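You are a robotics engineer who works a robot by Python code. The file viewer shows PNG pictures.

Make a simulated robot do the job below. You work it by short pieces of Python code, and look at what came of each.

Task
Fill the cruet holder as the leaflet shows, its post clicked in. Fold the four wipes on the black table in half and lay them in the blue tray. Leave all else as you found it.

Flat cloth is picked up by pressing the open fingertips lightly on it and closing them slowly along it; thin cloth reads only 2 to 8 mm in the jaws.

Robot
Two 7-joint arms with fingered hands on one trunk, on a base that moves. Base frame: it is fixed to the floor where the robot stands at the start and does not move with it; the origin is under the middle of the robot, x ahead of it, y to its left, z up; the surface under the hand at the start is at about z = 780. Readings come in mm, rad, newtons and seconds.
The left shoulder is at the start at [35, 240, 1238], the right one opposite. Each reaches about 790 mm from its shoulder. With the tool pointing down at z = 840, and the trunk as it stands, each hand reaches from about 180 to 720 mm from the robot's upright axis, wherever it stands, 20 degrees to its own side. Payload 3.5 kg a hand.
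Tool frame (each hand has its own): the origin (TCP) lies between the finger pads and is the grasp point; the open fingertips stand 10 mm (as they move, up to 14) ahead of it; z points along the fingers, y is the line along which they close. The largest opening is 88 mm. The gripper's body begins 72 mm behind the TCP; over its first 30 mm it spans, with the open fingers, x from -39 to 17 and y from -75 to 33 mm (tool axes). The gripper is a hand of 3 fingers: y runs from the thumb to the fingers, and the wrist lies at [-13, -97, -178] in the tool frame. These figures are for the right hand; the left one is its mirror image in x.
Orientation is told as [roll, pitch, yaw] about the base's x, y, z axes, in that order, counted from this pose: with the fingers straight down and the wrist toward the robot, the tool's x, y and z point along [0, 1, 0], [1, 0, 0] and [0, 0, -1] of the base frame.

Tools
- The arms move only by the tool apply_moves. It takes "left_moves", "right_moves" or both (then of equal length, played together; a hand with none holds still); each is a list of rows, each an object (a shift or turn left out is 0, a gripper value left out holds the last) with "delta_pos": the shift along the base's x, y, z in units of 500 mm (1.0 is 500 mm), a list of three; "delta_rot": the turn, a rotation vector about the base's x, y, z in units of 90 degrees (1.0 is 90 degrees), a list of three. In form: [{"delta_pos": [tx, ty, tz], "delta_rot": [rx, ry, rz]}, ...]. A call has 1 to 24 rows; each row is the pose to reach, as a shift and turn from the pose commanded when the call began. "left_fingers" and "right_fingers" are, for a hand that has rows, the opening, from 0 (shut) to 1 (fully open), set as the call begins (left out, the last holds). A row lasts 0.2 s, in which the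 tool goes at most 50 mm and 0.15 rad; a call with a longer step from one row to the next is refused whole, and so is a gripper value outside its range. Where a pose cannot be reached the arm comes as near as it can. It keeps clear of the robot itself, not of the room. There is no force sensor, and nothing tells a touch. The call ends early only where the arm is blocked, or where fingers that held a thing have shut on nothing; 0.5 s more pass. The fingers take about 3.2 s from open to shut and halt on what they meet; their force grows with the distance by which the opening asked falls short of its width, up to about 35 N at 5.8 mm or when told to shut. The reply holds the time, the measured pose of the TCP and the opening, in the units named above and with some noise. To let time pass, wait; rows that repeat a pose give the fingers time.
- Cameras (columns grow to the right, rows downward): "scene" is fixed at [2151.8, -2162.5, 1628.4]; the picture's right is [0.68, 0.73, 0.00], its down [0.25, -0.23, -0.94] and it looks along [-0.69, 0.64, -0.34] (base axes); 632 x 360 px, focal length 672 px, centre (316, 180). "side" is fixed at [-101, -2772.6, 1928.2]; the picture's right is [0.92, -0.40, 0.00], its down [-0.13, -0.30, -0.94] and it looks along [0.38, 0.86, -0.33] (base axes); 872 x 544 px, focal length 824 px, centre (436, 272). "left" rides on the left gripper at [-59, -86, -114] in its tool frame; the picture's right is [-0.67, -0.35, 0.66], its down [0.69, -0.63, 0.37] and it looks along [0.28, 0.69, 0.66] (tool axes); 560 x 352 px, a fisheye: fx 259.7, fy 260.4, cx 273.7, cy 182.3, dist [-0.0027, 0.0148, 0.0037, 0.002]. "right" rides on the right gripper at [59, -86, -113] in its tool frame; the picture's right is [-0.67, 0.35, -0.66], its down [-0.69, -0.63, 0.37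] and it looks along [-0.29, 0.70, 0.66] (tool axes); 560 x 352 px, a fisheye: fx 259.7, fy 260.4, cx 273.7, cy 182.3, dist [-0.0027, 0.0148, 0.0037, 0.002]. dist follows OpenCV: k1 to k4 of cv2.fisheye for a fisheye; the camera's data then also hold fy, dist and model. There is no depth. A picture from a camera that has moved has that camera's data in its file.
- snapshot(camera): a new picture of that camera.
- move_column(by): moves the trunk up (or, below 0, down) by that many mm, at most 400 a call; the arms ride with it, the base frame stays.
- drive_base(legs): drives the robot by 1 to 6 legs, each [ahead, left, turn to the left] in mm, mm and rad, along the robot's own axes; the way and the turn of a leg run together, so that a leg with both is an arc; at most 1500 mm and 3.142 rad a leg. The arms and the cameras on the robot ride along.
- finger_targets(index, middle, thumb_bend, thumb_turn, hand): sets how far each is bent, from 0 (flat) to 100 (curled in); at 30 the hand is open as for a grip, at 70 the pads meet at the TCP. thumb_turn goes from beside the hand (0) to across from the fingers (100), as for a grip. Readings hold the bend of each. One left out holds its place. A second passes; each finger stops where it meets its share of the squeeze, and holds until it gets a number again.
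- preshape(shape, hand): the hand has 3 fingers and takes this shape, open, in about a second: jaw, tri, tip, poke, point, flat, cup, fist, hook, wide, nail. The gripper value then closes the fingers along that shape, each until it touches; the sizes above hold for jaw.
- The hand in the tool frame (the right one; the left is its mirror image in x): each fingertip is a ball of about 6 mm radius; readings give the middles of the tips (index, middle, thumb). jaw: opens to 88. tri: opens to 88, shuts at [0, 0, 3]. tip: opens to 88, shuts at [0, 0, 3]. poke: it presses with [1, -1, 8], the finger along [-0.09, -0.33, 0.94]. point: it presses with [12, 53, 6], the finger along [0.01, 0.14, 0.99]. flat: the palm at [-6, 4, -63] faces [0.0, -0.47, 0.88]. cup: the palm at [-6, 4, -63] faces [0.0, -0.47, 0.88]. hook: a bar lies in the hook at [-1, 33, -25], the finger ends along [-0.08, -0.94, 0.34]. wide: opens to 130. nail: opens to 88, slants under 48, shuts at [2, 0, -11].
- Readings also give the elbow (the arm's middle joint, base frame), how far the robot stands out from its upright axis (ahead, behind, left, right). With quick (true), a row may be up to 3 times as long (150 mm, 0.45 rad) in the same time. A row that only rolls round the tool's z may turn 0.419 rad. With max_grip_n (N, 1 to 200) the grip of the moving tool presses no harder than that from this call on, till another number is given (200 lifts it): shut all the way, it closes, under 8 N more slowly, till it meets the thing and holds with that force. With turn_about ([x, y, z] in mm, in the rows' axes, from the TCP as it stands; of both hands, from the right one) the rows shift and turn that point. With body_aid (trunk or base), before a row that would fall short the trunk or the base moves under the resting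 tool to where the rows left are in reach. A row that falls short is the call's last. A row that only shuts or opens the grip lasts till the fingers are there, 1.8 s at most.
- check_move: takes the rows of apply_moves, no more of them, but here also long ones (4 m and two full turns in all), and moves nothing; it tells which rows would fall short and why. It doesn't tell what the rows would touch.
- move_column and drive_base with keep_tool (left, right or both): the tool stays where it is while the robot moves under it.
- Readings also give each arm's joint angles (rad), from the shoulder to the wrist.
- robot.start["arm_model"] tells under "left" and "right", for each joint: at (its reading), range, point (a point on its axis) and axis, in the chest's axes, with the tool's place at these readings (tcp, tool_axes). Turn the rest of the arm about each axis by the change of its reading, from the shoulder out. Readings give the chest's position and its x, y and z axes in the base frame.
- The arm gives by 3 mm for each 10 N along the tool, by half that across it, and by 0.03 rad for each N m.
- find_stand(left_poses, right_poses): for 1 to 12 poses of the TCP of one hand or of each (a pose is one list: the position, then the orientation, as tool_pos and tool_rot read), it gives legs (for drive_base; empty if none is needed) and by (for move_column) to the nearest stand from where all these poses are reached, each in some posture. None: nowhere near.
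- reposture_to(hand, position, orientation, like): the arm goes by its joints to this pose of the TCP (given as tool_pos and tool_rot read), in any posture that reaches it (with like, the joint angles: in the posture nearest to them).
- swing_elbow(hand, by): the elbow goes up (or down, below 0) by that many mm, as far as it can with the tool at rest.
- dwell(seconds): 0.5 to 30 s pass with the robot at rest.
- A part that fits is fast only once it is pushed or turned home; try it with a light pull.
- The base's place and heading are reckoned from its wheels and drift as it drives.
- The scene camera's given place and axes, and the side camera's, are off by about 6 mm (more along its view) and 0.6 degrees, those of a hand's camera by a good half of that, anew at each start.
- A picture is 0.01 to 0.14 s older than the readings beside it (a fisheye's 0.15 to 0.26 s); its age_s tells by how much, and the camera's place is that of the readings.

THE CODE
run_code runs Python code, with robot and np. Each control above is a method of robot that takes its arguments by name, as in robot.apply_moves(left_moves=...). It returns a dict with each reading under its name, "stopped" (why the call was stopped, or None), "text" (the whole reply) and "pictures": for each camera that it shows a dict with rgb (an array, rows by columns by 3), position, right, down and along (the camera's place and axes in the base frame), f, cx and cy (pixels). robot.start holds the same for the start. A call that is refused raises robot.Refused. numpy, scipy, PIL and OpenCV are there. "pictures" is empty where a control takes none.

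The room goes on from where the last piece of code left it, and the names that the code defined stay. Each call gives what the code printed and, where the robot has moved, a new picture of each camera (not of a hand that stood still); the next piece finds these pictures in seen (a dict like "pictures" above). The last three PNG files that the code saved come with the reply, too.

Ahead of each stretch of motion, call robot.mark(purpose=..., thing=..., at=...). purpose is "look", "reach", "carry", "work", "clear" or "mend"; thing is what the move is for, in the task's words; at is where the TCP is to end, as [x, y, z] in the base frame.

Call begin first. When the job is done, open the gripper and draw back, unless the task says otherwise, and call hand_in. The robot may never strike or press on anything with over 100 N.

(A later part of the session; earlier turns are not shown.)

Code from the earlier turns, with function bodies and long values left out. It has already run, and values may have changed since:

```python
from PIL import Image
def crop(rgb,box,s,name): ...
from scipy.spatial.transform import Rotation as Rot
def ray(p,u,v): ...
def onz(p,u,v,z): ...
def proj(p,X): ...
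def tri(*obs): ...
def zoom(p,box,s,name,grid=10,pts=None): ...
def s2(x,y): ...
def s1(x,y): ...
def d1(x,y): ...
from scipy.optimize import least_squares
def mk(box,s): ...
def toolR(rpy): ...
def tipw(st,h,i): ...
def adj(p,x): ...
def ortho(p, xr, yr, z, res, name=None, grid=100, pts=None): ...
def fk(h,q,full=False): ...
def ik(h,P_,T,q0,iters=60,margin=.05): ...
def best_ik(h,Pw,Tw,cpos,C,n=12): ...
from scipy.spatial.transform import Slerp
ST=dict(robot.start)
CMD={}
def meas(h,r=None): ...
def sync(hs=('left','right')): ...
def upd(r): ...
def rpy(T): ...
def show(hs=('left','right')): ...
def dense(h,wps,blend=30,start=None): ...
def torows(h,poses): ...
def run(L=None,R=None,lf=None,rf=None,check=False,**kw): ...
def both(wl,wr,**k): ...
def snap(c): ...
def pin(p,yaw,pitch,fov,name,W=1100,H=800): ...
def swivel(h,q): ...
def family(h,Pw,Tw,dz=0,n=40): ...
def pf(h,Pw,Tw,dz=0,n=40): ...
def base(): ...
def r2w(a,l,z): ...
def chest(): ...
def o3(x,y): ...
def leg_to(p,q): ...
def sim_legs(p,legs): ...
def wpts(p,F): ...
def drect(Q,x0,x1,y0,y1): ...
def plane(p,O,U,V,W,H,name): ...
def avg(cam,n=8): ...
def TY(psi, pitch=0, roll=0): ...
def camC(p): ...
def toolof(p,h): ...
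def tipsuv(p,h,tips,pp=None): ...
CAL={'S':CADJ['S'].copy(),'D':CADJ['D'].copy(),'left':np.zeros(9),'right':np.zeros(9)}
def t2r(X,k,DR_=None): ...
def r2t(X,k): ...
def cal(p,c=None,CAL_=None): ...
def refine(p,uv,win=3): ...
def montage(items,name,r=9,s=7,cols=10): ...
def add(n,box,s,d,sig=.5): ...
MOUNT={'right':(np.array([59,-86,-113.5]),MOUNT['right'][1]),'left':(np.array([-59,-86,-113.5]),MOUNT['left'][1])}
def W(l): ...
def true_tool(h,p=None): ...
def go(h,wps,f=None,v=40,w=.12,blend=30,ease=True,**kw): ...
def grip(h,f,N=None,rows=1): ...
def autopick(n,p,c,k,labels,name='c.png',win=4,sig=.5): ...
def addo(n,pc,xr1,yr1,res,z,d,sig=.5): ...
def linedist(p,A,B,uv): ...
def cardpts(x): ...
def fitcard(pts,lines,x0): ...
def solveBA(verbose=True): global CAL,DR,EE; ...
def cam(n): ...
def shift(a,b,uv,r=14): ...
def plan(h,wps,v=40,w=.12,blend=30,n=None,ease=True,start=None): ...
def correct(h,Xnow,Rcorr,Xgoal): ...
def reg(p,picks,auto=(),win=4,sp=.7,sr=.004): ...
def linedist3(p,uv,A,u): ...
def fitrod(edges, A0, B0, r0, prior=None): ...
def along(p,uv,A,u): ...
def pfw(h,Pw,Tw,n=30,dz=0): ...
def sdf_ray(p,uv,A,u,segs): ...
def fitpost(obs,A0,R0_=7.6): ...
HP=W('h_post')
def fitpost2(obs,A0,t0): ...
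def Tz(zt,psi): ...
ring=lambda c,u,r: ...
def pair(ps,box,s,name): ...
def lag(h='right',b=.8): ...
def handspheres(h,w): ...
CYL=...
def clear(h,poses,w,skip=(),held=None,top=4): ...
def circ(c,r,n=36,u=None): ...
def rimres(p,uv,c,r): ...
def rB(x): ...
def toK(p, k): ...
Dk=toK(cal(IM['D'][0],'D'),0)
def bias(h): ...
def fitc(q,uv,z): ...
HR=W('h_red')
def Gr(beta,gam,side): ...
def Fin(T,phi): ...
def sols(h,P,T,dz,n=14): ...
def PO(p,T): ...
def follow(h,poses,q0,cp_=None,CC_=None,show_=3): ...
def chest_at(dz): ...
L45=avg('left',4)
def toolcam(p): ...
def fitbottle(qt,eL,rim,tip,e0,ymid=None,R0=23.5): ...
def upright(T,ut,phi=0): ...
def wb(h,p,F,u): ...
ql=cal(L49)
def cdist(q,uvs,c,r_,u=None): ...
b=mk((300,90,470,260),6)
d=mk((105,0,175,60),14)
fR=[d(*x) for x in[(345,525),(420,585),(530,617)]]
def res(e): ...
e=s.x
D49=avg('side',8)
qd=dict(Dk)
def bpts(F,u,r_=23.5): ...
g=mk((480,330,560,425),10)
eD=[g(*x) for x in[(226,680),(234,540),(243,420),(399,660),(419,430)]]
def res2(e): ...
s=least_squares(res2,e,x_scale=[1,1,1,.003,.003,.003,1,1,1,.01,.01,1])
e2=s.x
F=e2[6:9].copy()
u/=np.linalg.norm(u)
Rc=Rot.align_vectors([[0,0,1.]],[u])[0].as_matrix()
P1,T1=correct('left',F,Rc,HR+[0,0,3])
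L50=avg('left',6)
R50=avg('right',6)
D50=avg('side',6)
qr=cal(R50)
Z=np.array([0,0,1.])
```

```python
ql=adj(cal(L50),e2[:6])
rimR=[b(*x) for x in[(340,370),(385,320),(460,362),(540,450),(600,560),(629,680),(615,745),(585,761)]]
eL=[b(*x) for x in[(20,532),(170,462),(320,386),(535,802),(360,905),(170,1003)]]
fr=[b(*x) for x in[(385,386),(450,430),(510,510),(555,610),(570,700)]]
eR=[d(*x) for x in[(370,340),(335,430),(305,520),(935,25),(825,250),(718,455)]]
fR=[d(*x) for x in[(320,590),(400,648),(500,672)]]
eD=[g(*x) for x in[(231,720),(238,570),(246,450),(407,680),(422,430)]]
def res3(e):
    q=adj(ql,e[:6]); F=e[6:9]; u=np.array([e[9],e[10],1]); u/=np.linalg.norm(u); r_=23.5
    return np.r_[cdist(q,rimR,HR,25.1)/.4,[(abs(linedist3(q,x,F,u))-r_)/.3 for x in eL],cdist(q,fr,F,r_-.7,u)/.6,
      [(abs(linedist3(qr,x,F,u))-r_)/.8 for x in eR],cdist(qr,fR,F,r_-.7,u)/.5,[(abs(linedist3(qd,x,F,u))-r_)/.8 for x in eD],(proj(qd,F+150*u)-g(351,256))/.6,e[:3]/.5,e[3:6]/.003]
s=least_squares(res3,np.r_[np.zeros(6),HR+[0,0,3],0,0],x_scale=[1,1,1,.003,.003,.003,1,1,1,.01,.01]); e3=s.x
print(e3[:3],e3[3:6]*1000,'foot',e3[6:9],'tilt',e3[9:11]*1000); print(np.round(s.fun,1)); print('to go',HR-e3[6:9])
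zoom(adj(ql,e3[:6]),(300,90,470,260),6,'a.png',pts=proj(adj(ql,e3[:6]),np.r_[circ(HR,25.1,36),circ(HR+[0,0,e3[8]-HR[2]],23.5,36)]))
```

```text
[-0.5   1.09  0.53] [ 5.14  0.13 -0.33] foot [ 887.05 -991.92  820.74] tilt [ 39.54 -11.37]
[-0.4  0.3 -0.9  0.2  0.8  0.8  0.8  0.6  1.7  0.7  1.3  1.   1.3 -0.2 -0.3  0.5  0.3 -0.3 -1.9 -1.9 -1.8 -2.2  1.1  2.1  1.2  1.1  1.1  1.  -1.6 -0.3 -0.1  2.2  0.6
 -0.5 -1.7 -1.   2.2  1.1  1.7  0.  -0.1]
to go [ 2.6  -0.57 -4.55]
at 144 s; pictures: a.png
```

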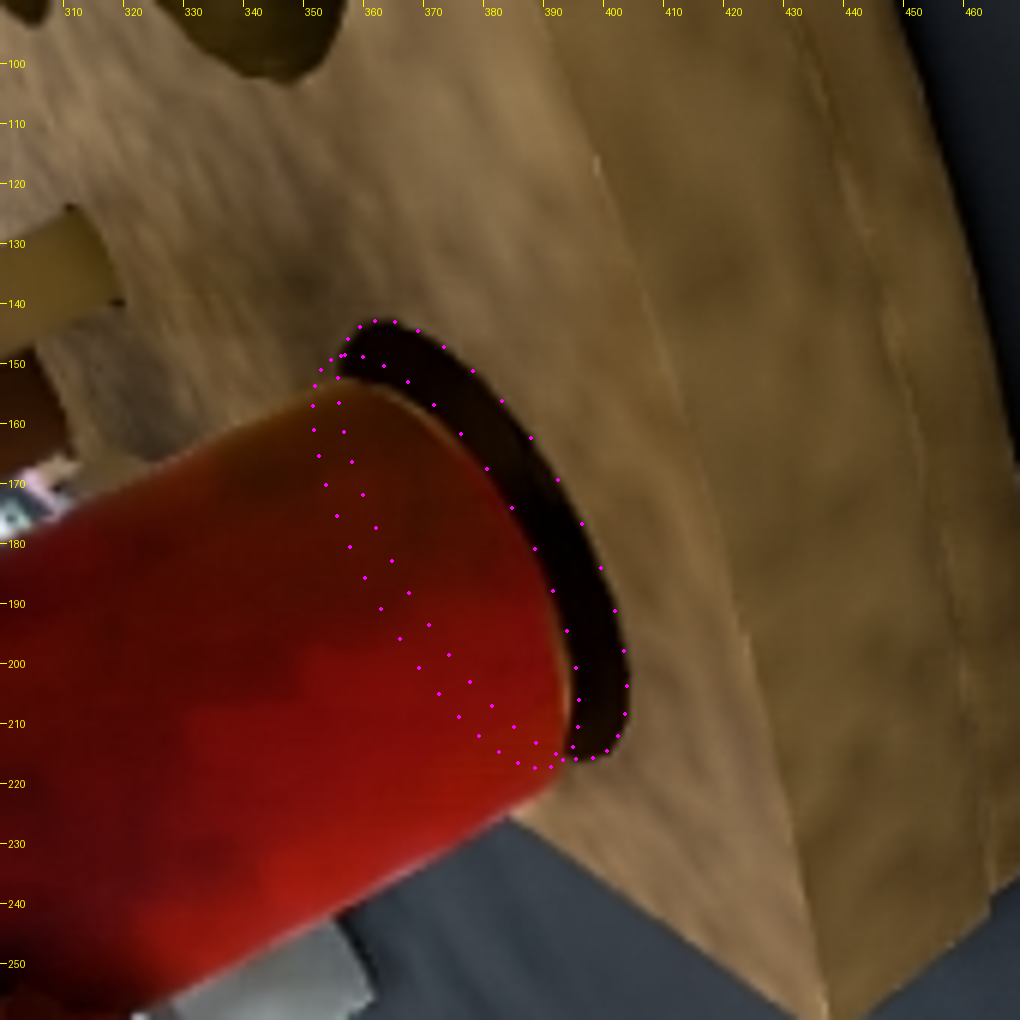

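```python
F=e3[6:9].copy(); u=np.array([e3[9],e3[10],1]); u/=np.linalg.norm(u)
Rc=Rot.align_vectors([[0,0,1.]],[u])[0].as_matrix()
P1,T1=correct('left',F,Rc,HR+[.4,-.2,3])
run(L=[(P1,T1),(P1-[0,0,3],T1),(P1-[0,0,7],T1),(P1-[0,0,11],T1)]); show(['left']); print(lag('left',0),ST['left_fingertips'])
L51=avg('left',3); R51=avg('right',3); D51=avg('side',3)
zoom(L51,(150,100,450,320),3.6,'a.png')
qr=cal(R51); zoom(qr,(105,0,175,60),12,'b.png',pts=proj(qr,np.r_[circ(HR,23.5,24),circ(HR+[0,0,43],23.5,24)]))
```

```text
left pos [891.6, -987.7, 863.2] rot [1.08, -0.004, 1.058] w 39.3 elb [1213.0, -1286.0, 869.0] q [0.122, 0.41, -0.36, 2.183, 1.454, -1.19, -1.641] | cmd [ 891.37 -987.87  862.89]
t 144.9 base [1281.6, -934.1, -3.109] chest [1268.1, -933.5, 1154.5] stopped None
0.3 [[-4.6, 20.8, 3.1], [8.7, 19.8, 3.4], [0.0, -33.6, 2.0]]
at 145 s; pictures: scene, left, side, a.png, b.png
```

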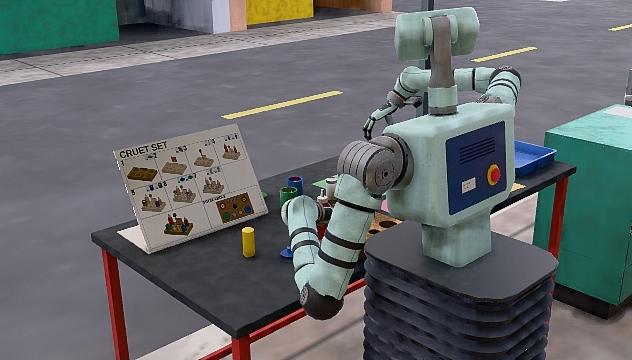

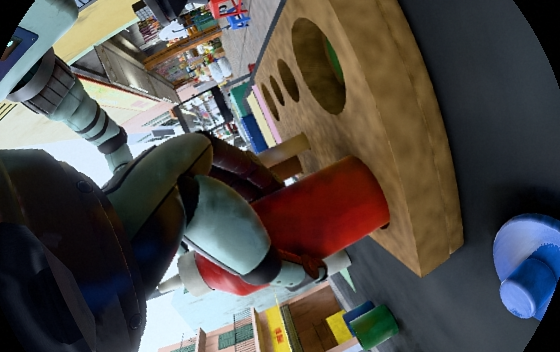

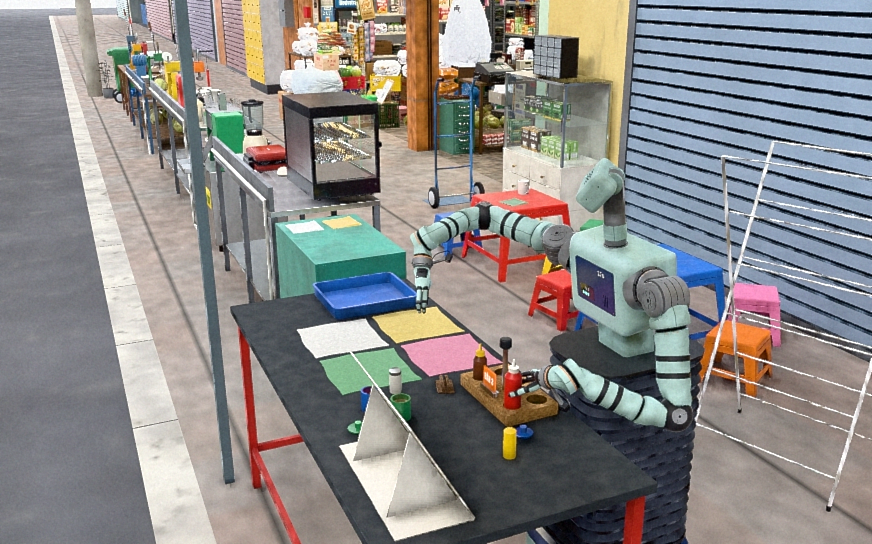

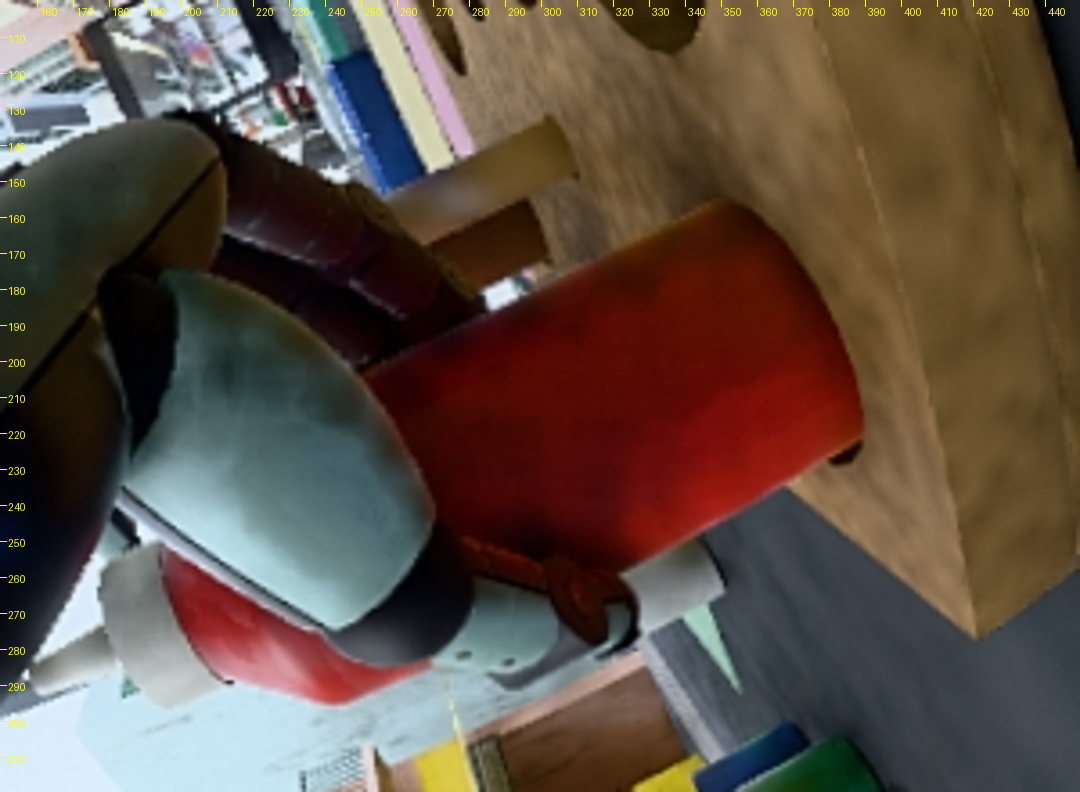

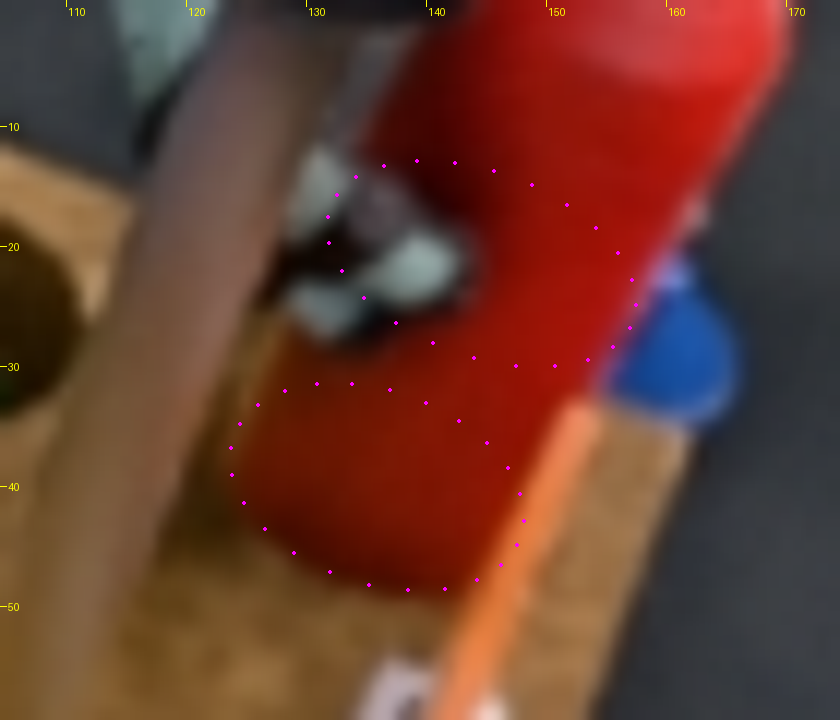

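```python
P2=CMD['left'][0]+[-.3,-.3,-13.5]
clear('left',[(P2,T1)],60)
go('left',[(P2,T1)],v=5); show(['left']); print(lag('left',0),ST['left_fingertips'])
L52=avg('left',3); pair([L51,L52],(150,120,420,320),2.2,'a.png')
```

```text
left clearance [('card', (33, 0, 9)), ('post', (44, 0, 10)), ('blid', (51, 0, 19)), ('knob', (75, 0, 14))]
left pos [891.7, -988.5, 850.9] rot [1.08, -0.004, 1.058] w 39.6 elb [1220.0, -1281.0, 868.0] q [0.101, 0.391, -0.358, 2.149, 1.463, -1.18, -1.702] | cmd [ 891.07 -988.17  849.39]
t 146.2 base [1281.6, -934.1, -3.109] chest [1268.8, -933.6, 1155.1] stopped None
1.5 [[-4.6, 20.8, 3.1], [8.7, 19.8, 3.4], [0.0, -33.6, 2.0]]
at 146 s; pictures: scene, left, side, a.png
```

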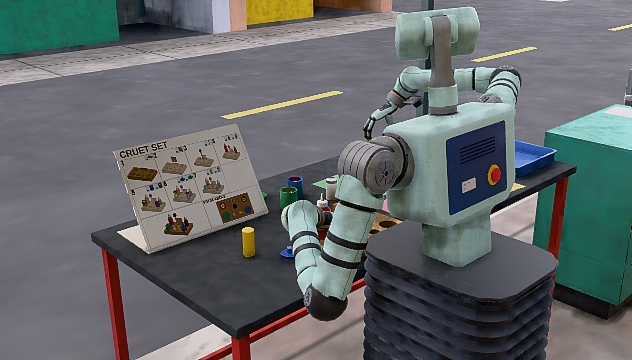

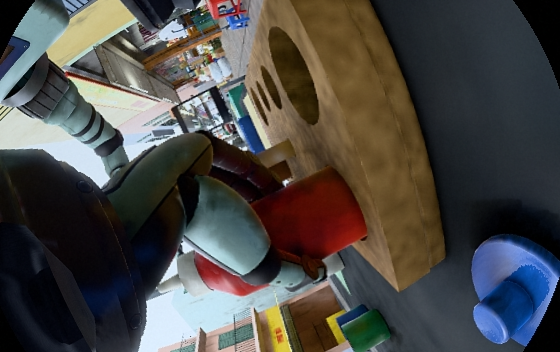

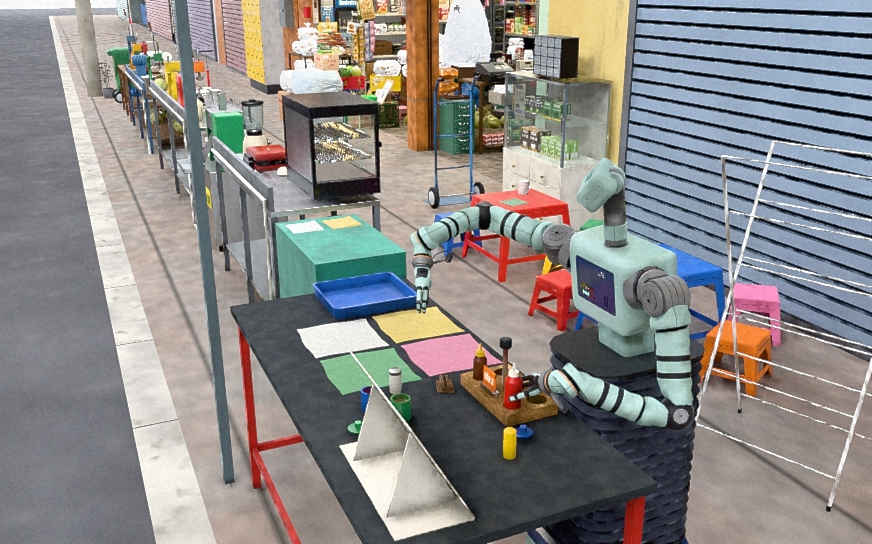

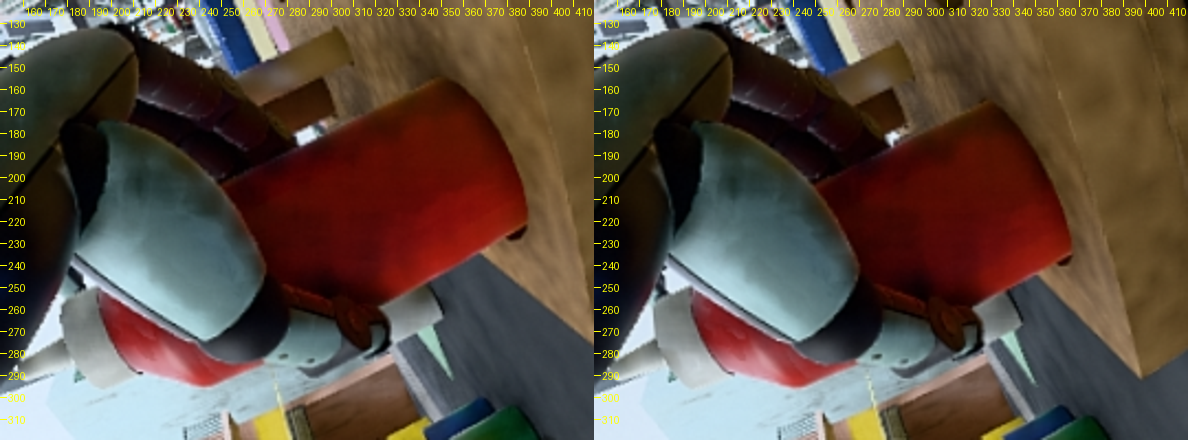

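```python
CYL['red']=(HR[:2].copy(),23.5,795,900); CYL['redcap']=(HR[:2].copy(),14,900,946)
cp,CC=chest()
p0,T0=CMD['left']; back=p0-T0[:,2]*75-T0[:,1]*6+[0,0,8]
pl=plan('left',[(p0-T0[:,2]*12-T0[:,1]*5+[0,0,2],T0),(back,T0),(np.array([900,-1130,935]),Slerp([0,1],Rot.from_matrix([T0,TY(-1.3)]))(.5).as_matrix()),([865,-1165,940],TY(-1.3))],v=28,w=.12,blend=15)
print(len(pl)); clear('left',pl,77,top=6); follow('left',pl,ST['left_joint angles'],show_=4); run(L=pl,check=True)
# green pot from the pictures at hand
for nm,p in(('a.png',L45),):
    q=cal(p); zoom(q,(125,35,220,135),9,nm,pts=proj(q,np.r_[circ([604,-877,842],27,24),circ([541,-799,842],25.5,24),circ([641,-726,853],17,24)]))
Image.fromarray(R51['rgb']).resize((1120,704),Image.BICUBIC).save('b.png')
```

```text
16
left clearance [('red', (14, 0, 9)), ('redcap', (36, 5, 9)), ('card', (45, 0, 9)), ('post', (46, 0, 9)), ('blid', (48, 0, 18)), ('knob', (75, 0, 13))]
0 [ 0.08  0.42 -0.34  2.19  1.49 -1.19 -1.69] 0.0 0.0 dq 0.04 sw 28 [ 1225. -1290.   870.]
4 [ 0.04  0.63 -0.19  2.42  1.58 -1.28 -1.27] 0.0 0.0 dq 0.18 sw 39 [ 1236. -1349.   902.]
8 [ 0.24  0.91 -0.08  2.33  1.8  -1.4  -0.67] 0.0 0.0 dq 0.12 sw 52 [ 1176. -1410.   967.]
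12 [ 0.5   1.07 -0.25  2.14  1.96 -1.5  -0.2 ] 0.0 0.0 dq 0.1 sw 62 [ 1122. -1428.  1022.]
15 [ 0.6   1.1  -0.33  2.04  2.05 -1.55 -0.05] 0.0 0.0 dq 0.01 sw 65 [ 1102. -1429.  1041.]
every row is in reach
left fingertips at the last pose, as now bent (base frame): [[864.0, -1143.0, 937.0], [851.0, -1149.0, 937.0], [875.0, -1196.0, 938.0]]
at 146 s; pictures: scene, side, a.png, b.png
```

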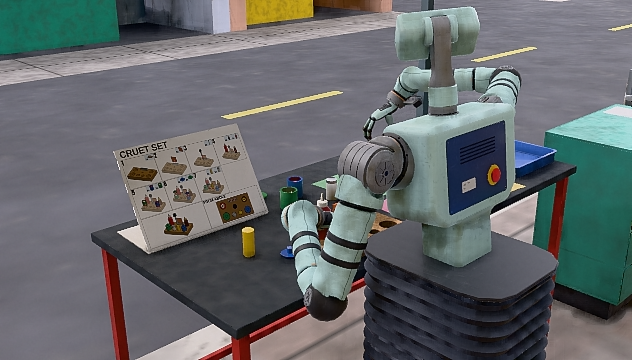

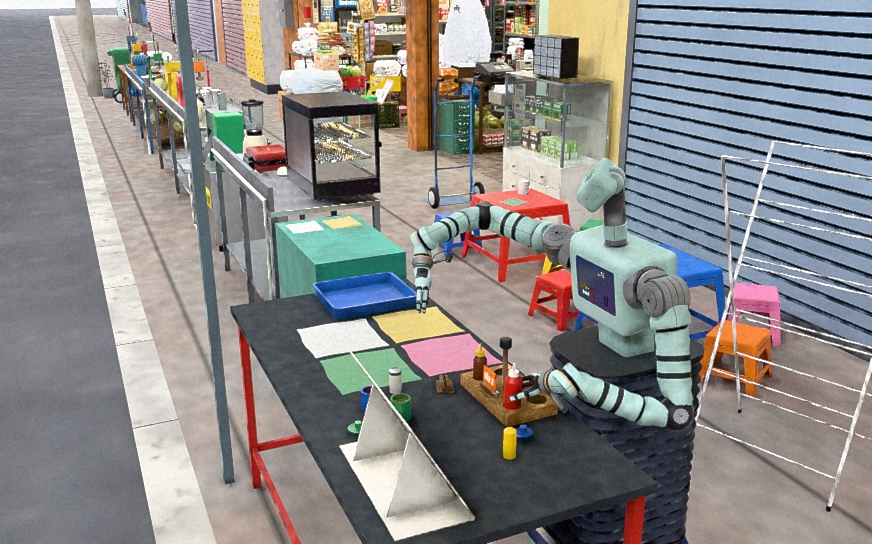

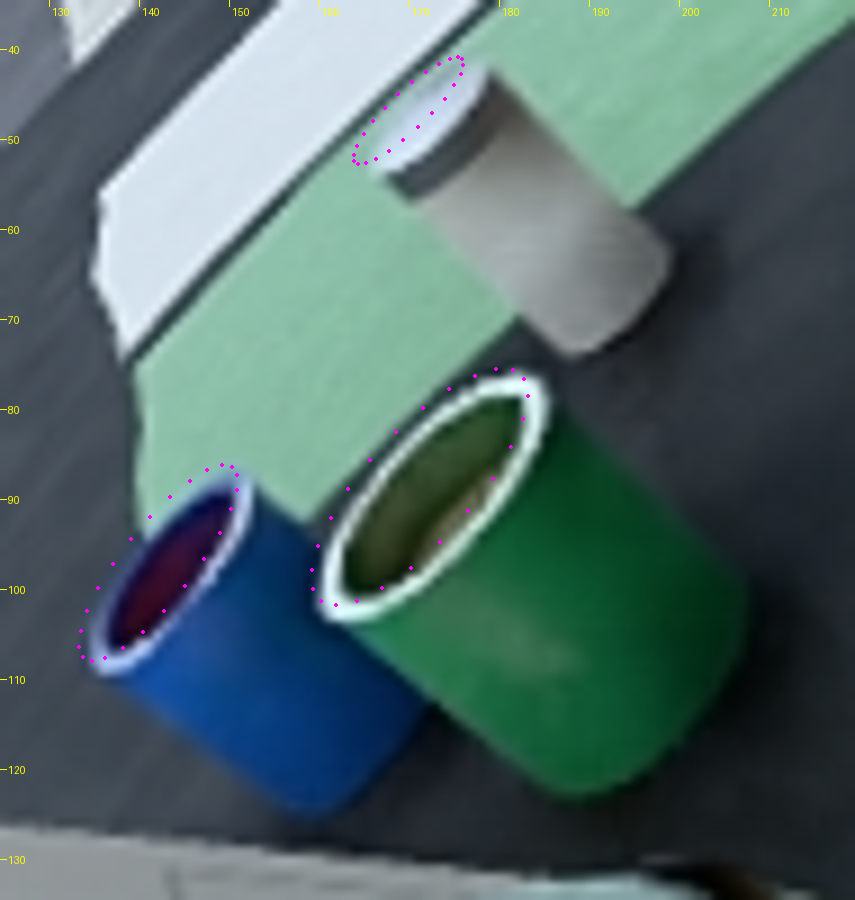

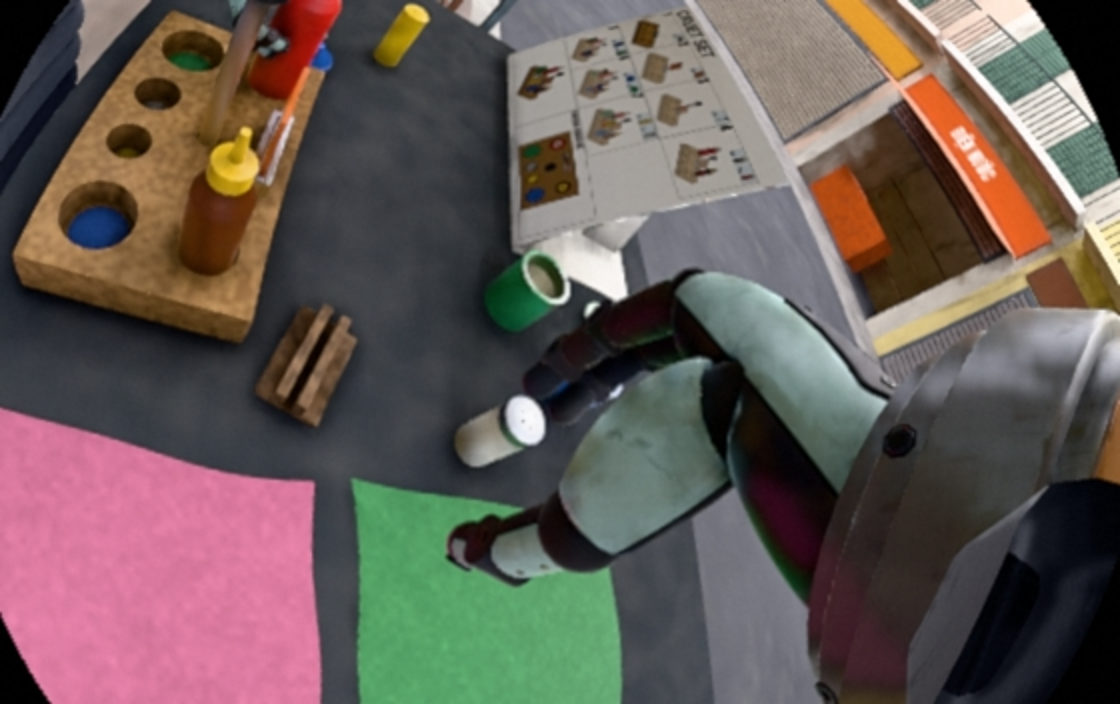

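```python
robot.mark(purpose='clear',thing='red bottle',at=[float(x) for x in back.round()])
grip('left',.86)
pA=plan('left',[(p0-T0[:,2]*12-T0[:,1]*5+[0,0,2],T0),(back,T0)],v=20,blend=5,ease=False)
run(L=pA)
TG=TY(.3)
wl=[(np.array([900,-1130,935]),Slerp([0,1],Rot.from_matrix([T0,TY(-1.3)]))(.5).as_matrix()),([865,-1165,940],TY(-1.3))]
wr=[([625,-850,950],TG),([604,-877,900],TG)]
b_=both(wl,wr,v=30,w=.12,blend=25)
clear('left',b_['L'],77); clear('right',b_['R'],80); print(len(b_['L']))
run(**b_,check=True)
```

```text
left clearance [('red', (29, 1, 9)), ('redcap', (35, 2, 9)), ('blid', (84, 0, 18)), ('knob', (89, 0, 9))]
right clearance [('gpot', (50, 12, 0)), ('leaflet', (60, 12, 0)), ('bpot', (74, 12, 9)), ('salt', (113, 5, 9))]
13
every row is in reach
left fingertips at the last pose, as now bent (base frame): [[857.0, -1122.0, 937.0], [843.0, -1126.0, 937.0], [878.0, -1207.0, 937.0]]
right fingertips at the last pose, as now bent (base frame): [[576.0, -893.0, 897.0], [571.0, -880.0, 897.0], [635.0, -868.0, 898.0]]
at 149 s; pictures: scene, left, side
```

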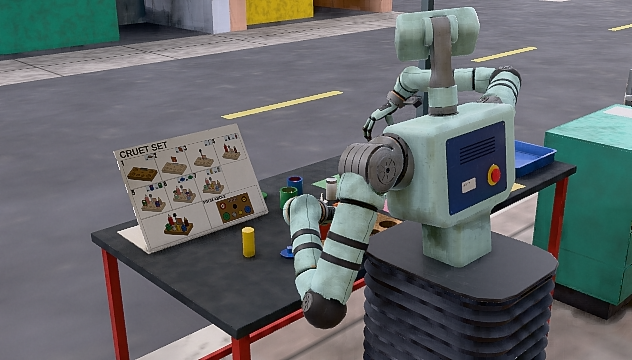

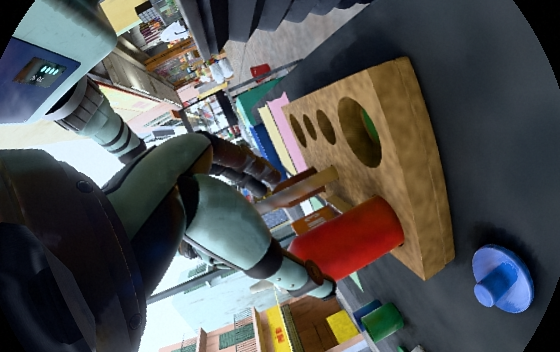

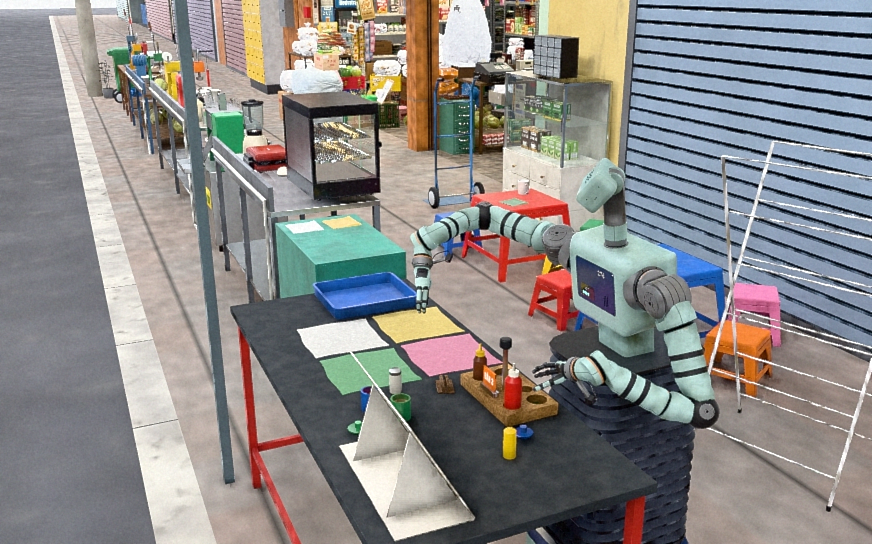

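```python
robot.mark(purpose='reach',thing='green pot',at=[604,-877,828])
run(**b_,rf=.9,lf=.5); show()
R53=avg('right',5); qr=cal(R53); L53=avg('left',5)
zoom(qr,(130,160,320,330),5.5,'a.png',pts=proj(qr,np.r_[circ([604,-877,841],27,36),circ([604,-877,779],27,36),circ([541,-799,841],25.5,24)]))
```

```text
left pos [864.8, -1165.0, 940.6] rot [0.0, -0.003, 1.871] w 44.2 elb [1105.0, -1430.0, 1045.0] q [0.599, 1.119, -0.33, 2.054, 2.053, -1.541, -0.059] | cmd [  865. -1165.   940.]
right pos [604.7, -878.6, 900.6] rot [0.0, -0.007, -2.812] w 79.8 elb [908.0, -645.0, 1131.0] q [1.499, 0.606, -1.368, 1.108, 1.401, -0.988, 0.951] | cmd [ 604. -877.  900.]
t 152.8 base [1281.6, -934.1, -3.109] chest [1267.1, -935.4, 1155.2] stopped None
at 153 s; pictures: scene, right, left, side, a.png
```

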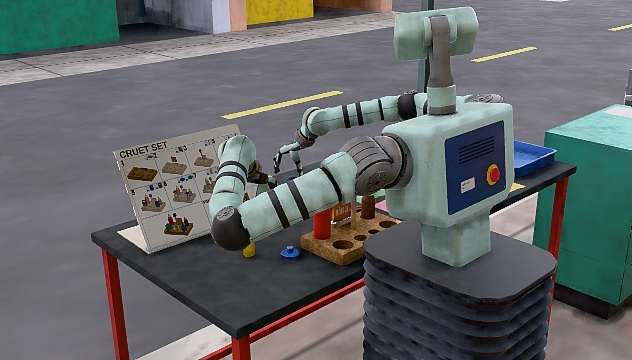

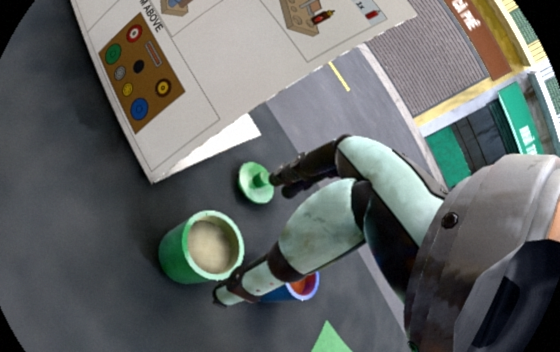

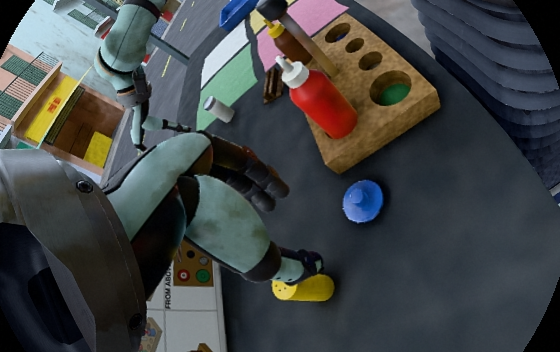

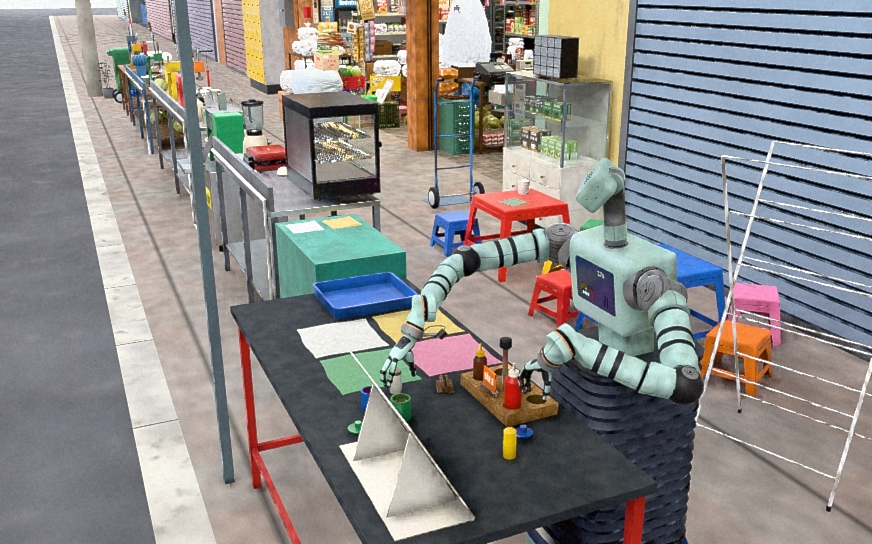

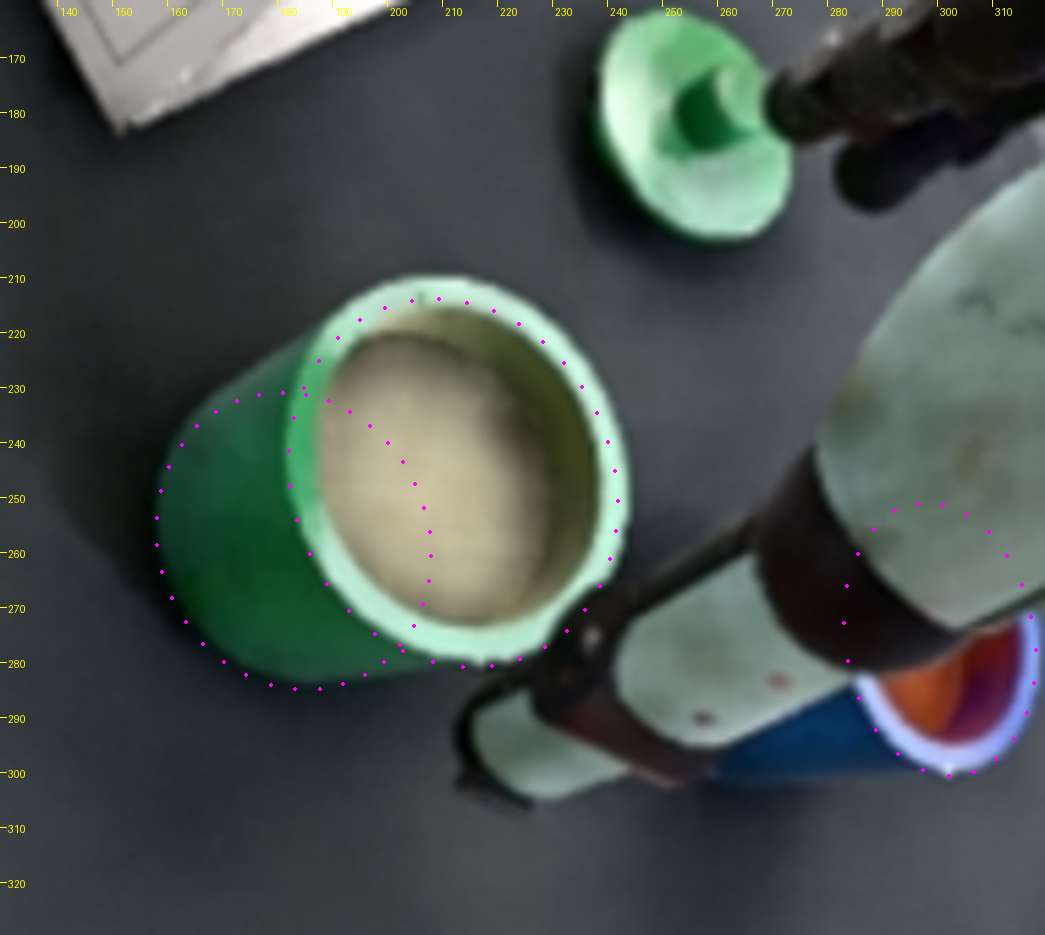

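```python
a=mk((130,160,320,330),5.5)
rim=[a(*x) for x in[(430,274),(520,300),(600,385),(629,490),(615,570),(490,663),(400,640),(320,560),(286,450),(305,350),(360,293)]]
foot=[a(*x) for x in[(200,405),(162,470),(156,530),(180,610),(240,665),(310,682)]]
def resp(e): return np.r_[cdist(qr,rim,[e[0],e[1],e[2]],e[3]),cdist(qr,foot,[e[0],e[1],780],e[3]-.3)]
s=least_squares(resp,[604,-877,841,27]); print(s.x,np.round(s.fun,1)); GP=s.x.copy()
lid=[a(*x) for x in[(670,12),(615,45),(598,110),(625,185),(680,230),(735,238),(780,210),(792,165),(745,50)]]
for z in(782,785,788): print(z,fitc(qr,lid,z))
print(tri((qr,*a(742,98)),(cal(R51),*mk((0,0,560,352),2)(592,310))), W('glid'),W('green_top'),W('blue_top'))
print(bias('right'),CAL['right'])
print(MOUNT['right'][0], fitc(qr,[a(*x) for x in[(440,308),(540,345),(598,470),(560,590),(470,625),(370,575),(318,460),(345,355)]],GP[2]))
```

```text
[ 602.44 -878.58  841.98   28.38] [ 0.  -0.3 -0.4 -0.1  0.2  0.5 -0.2 -0.6 -0.3  0.5  0.4  0.1 -0.3 -0.3  0.4  0.1 -0.2]
782 (array([ 463.34, -900.06,   29.35]), 0.67)
785 (array([ 466.43, -900.11,   28.98]), 0.66)
788 (array([ 469.51, -900.17,   28.61]), 0.65)
(array([ 493.84, -900.95,  810.96]), [11.013083630159793, 11.013083630159837]) [ 472.19 -901.13  807.75] [ 603.27 -878.13  841.25] [ 540.37 -799.79  841.53]
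[ 0.03 -1.04  0.5 ] [ 3.01 -0.12 -5.58 -0.    0.    0.   -1.09  2.06  0.14]
[  59.   -86.  -113.5] (array([ 602.58, -878.83,   23.27]), 0.2)
at 153 s; pictures: none, as the robot has not moved
```

```python
Pg=np.array([GP[0],GP[1],828])+1.5*TG[:,0]-np.array([0,-1,.5])
go('right',[(Pg,TG)],v=22)
grip('right',0,N=6); show(['right']); print(ST['right_fingertips'],ST['right_bend'])
R54=avg('right',4); qr=cal(R54)
zoom(qr,(150,140,340,320),5.5,'a.png',pts=proj(qr,np.r_[circ(GP[:3],GP[3],36),circ([*GP[:2],780],GP[3],36)]))
```

```text
right pos [603.9, -880.1, 828.7] rot [0.0, -0.007, -2.812] w 51.3 elb [911.0, -664.0, 1093.0] q [1.414, 0.508, -1.422, 0.969, 1.311, -0.833, 0.902] | cmd [ 602.93 -879.    827.5 ]
t 156.2 base [1281.6, -934.1, -3.109] chest [1266.8, -935.6, 1154.2] stopped None
[[4.3, 31.9, 3.3], [-8.9, 32.4, 2.7], [0.2, -32.2, 3.0]] [46.0, 47.0, 47.0, 100.0]
at 156 s; pictures: scene, right, side, a.png
```

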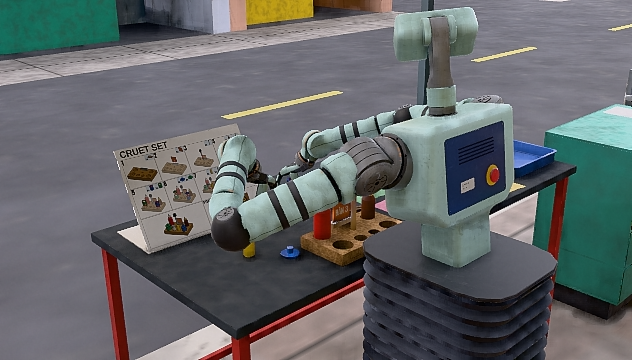

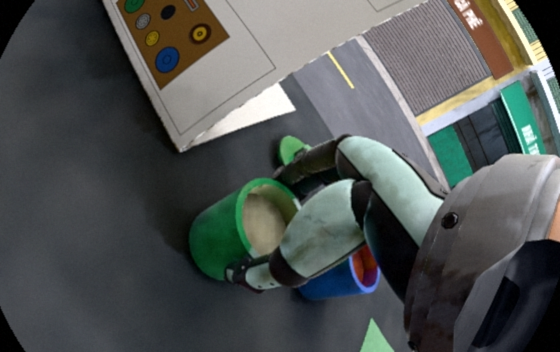

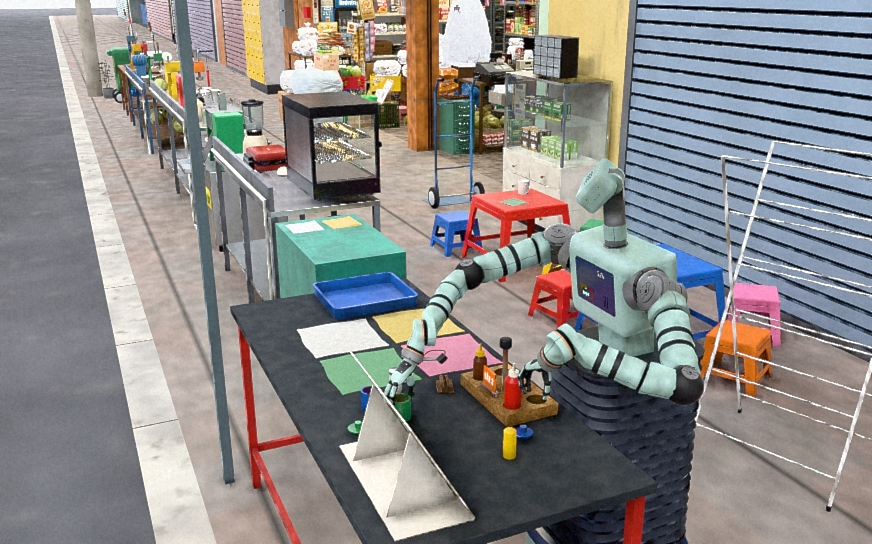

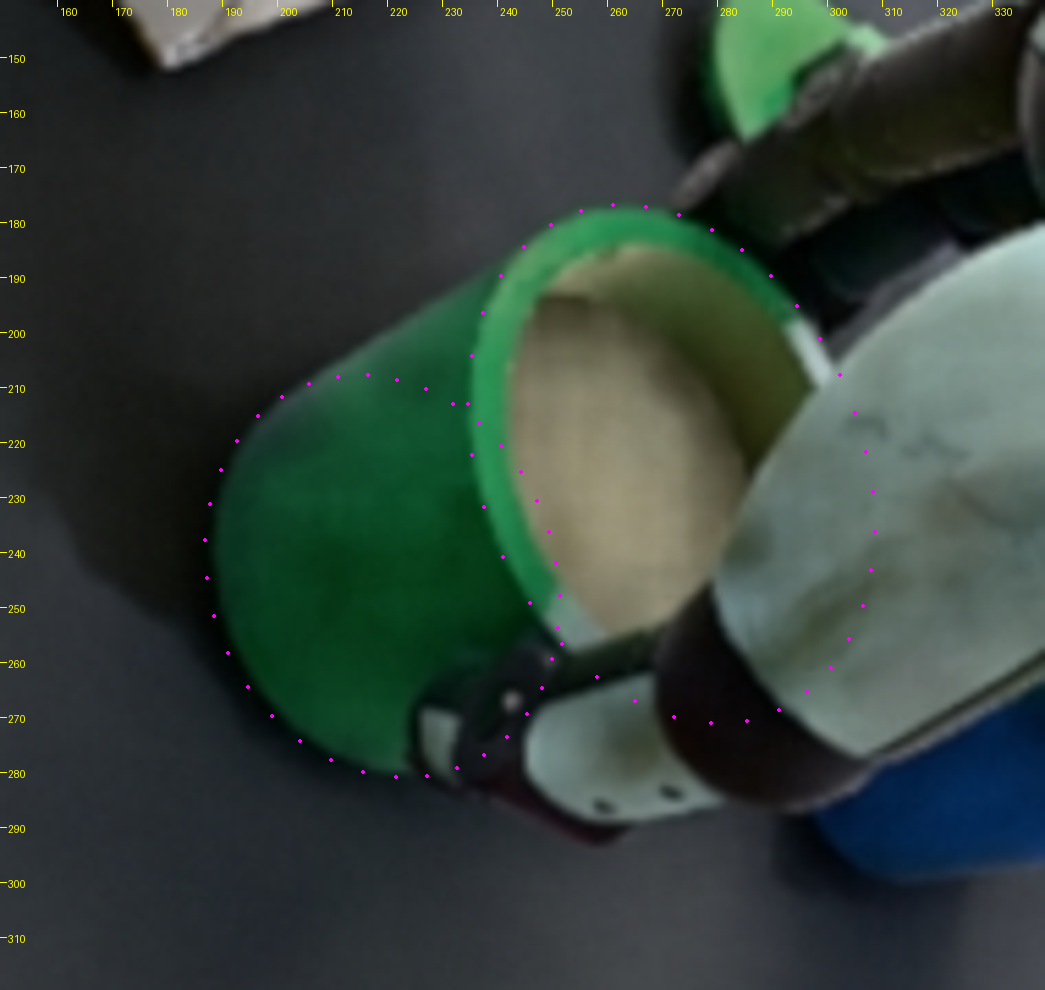

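```python
del CYL['gpot']
HG=W('h_green'); TP_=TY(1.05)
o,T=true_tool('right',R54); Fg_t=T.T@(np.array([*GP[:2],779.5])-o); ug_t=T.T@np.array([0,0,1.]); print(Fg_t,ug_t,HG)
Pp=HG+[0,0,14]-TP_@Fg_t-np.array([0,-1,.5])
pl=plan('right',[(Pg+[0,0,60],TG),([760,-910,1005],TY(.55)),([905,-975,1020],TY(.9)),([*Pp[:2],985],TP_),(Pp,TP_)],v=30,w=.1,blend=40)
print(len(pl),Pp); clear('right',pl,52,held=(28.5,78),top=6); follow('right',pl,ST['right_joint angles'],show_=5); run(R=pl,check=True)
```

```text
[-1.24  0.27 49.18] [ 0.    0.01 -1.  ] [ 969.27 -988.79  816.07]
22 [ 970.49 -988.13  878.75]
right clearance [('redcap', (-4, 14, 47)), ('red', (27, 21, 13)), ('knob', (29, 13, 47)), ('post', (44, 13, 47)), ('bpot', (46, 0, 40)), ('leaflet', (50, 0, 47))]
0 [ 1.43  0.51 -1.41  0.96  1.36 -0.86  0.87] 0.0 0.0 dq 0.05 sw 97 [ 909. -666. 1101.]
5 [ 1.57  0.8  -1.39  1.57  1.42 -1.1   1.14] 0.0 0.0 dq 0.12 sw 99 [ 918. -599. 1170.]
10 [ 1.69  0.91 -1.36  2.02  1.51 -1.22  1.28] 0.0 0.0 dq 0.07 sw 102 [ 930. -579. 1214.]
15 [ 1.72  0.79 -1.36  2.31  1.44 -1.26  1.42] 0.0 0.0 dq 0.06 sw 104 [ 915. -616. 1214.]
20 [ 1.43  0.64 -1.53  2.29  1.01 -1.26  1.45] 0.0 0.0 dq 0.05 sw 97 [ 913. -629. 1111.]
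21 [ 1.43  0.64 -1.53  2.28  1.   -1.25  1.45] 0.0 0.0 dq 0.01 sw 96 [ 914. -629. 1109.]
every row is in reach
right fingertips at the last pose, as now bent (base frame): [[961.0, -1020.0, 877.0], [948.0, -1013.0, 877.0], [986.0, -961.0, 876.0]]
at 156 s; pictures: scene, side
```

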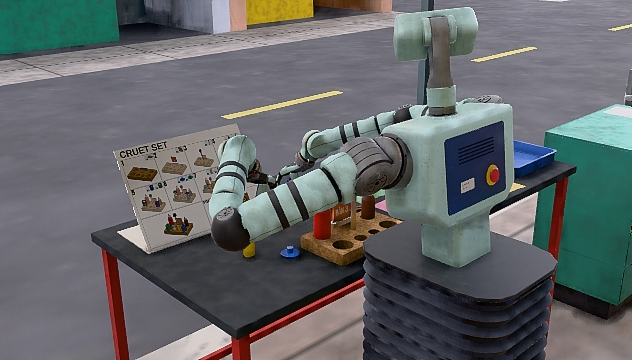

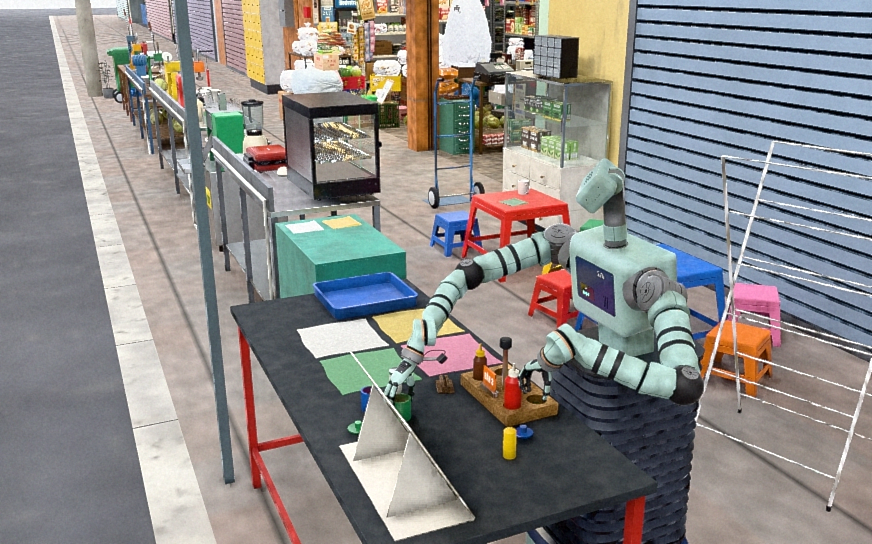

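```python
robot.mark(purpose='carry',thing='green pot',at=[970,-988,844])
pl=plan('right',[(Pg+[0,0,60],TG),([760,-905,1025],TY(.55)),([925,-975,1048],TY(.9)),([Pp[0]+4,Pp[1],1000],TP_),(Pp,TP_)],v=29,w=.1,blend=40)
print(len(pl)); clear('right',pl,52,held=(28.5,78),top=6)
run(R=pl); show(['right']); print(ST['right_fingertips'])
R55=avg('right',6); L55=avg('left',6); qr=cal(R55); ql=cal(L55)
Fw,uw=wb('right',R55,Fg_t,ug_t); print(Fw,uw,HG)
zoom(qr,(150,140,340,320),5.5,'a.png',pts=proj(qr,np.r_[circ(Fw+62.5*uw,28,36,uw),circ(Fw,28,36,uw),circ(HG,29.3,48)]))
zoom(ql,(340,20,450,130),9,'b.png',pts=proj(ql,np.r_[circ(Fw+62.5*uw,28,36,uw),circ(Fw,28,24,uw),circ(HG,29.3,48)]))
```

```text
24
right clearance [('redcap', (24, 14, 47)), ('knob', (27, 14, 47)), ('red', (27, 23, 13)), ('bpot', (46, 0, 40)), ('leaflet', (50, 0, 47)), ('post', (51, 13, 47))]
right pos [971.5, -989.7, 879.6] rot [0.002, -0.005, -2.063] w 49.5 elb [914.0, -630.0, 1109.0] q [1.431, 0.632, -1.529, 2.295, 1.0, -1.274, 1.477] | cmd [ 970.49 -988.13  878.75]
t 161.3 base [1281.6, -934.1, -3.109] chest [1267.5, -935.6, 1154.4] stopped None
[[4.3, 31.9, 3.3], [-9.6, 31.0, 3.8], [0.9, -32.2, 1.5]]
[ 969.8  -989.18  830.33] [-0.  0.  1.] [ 969.27 -988.79  816.07]
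at 161 s; pictures: scene, right, side, a.png, b.png
```

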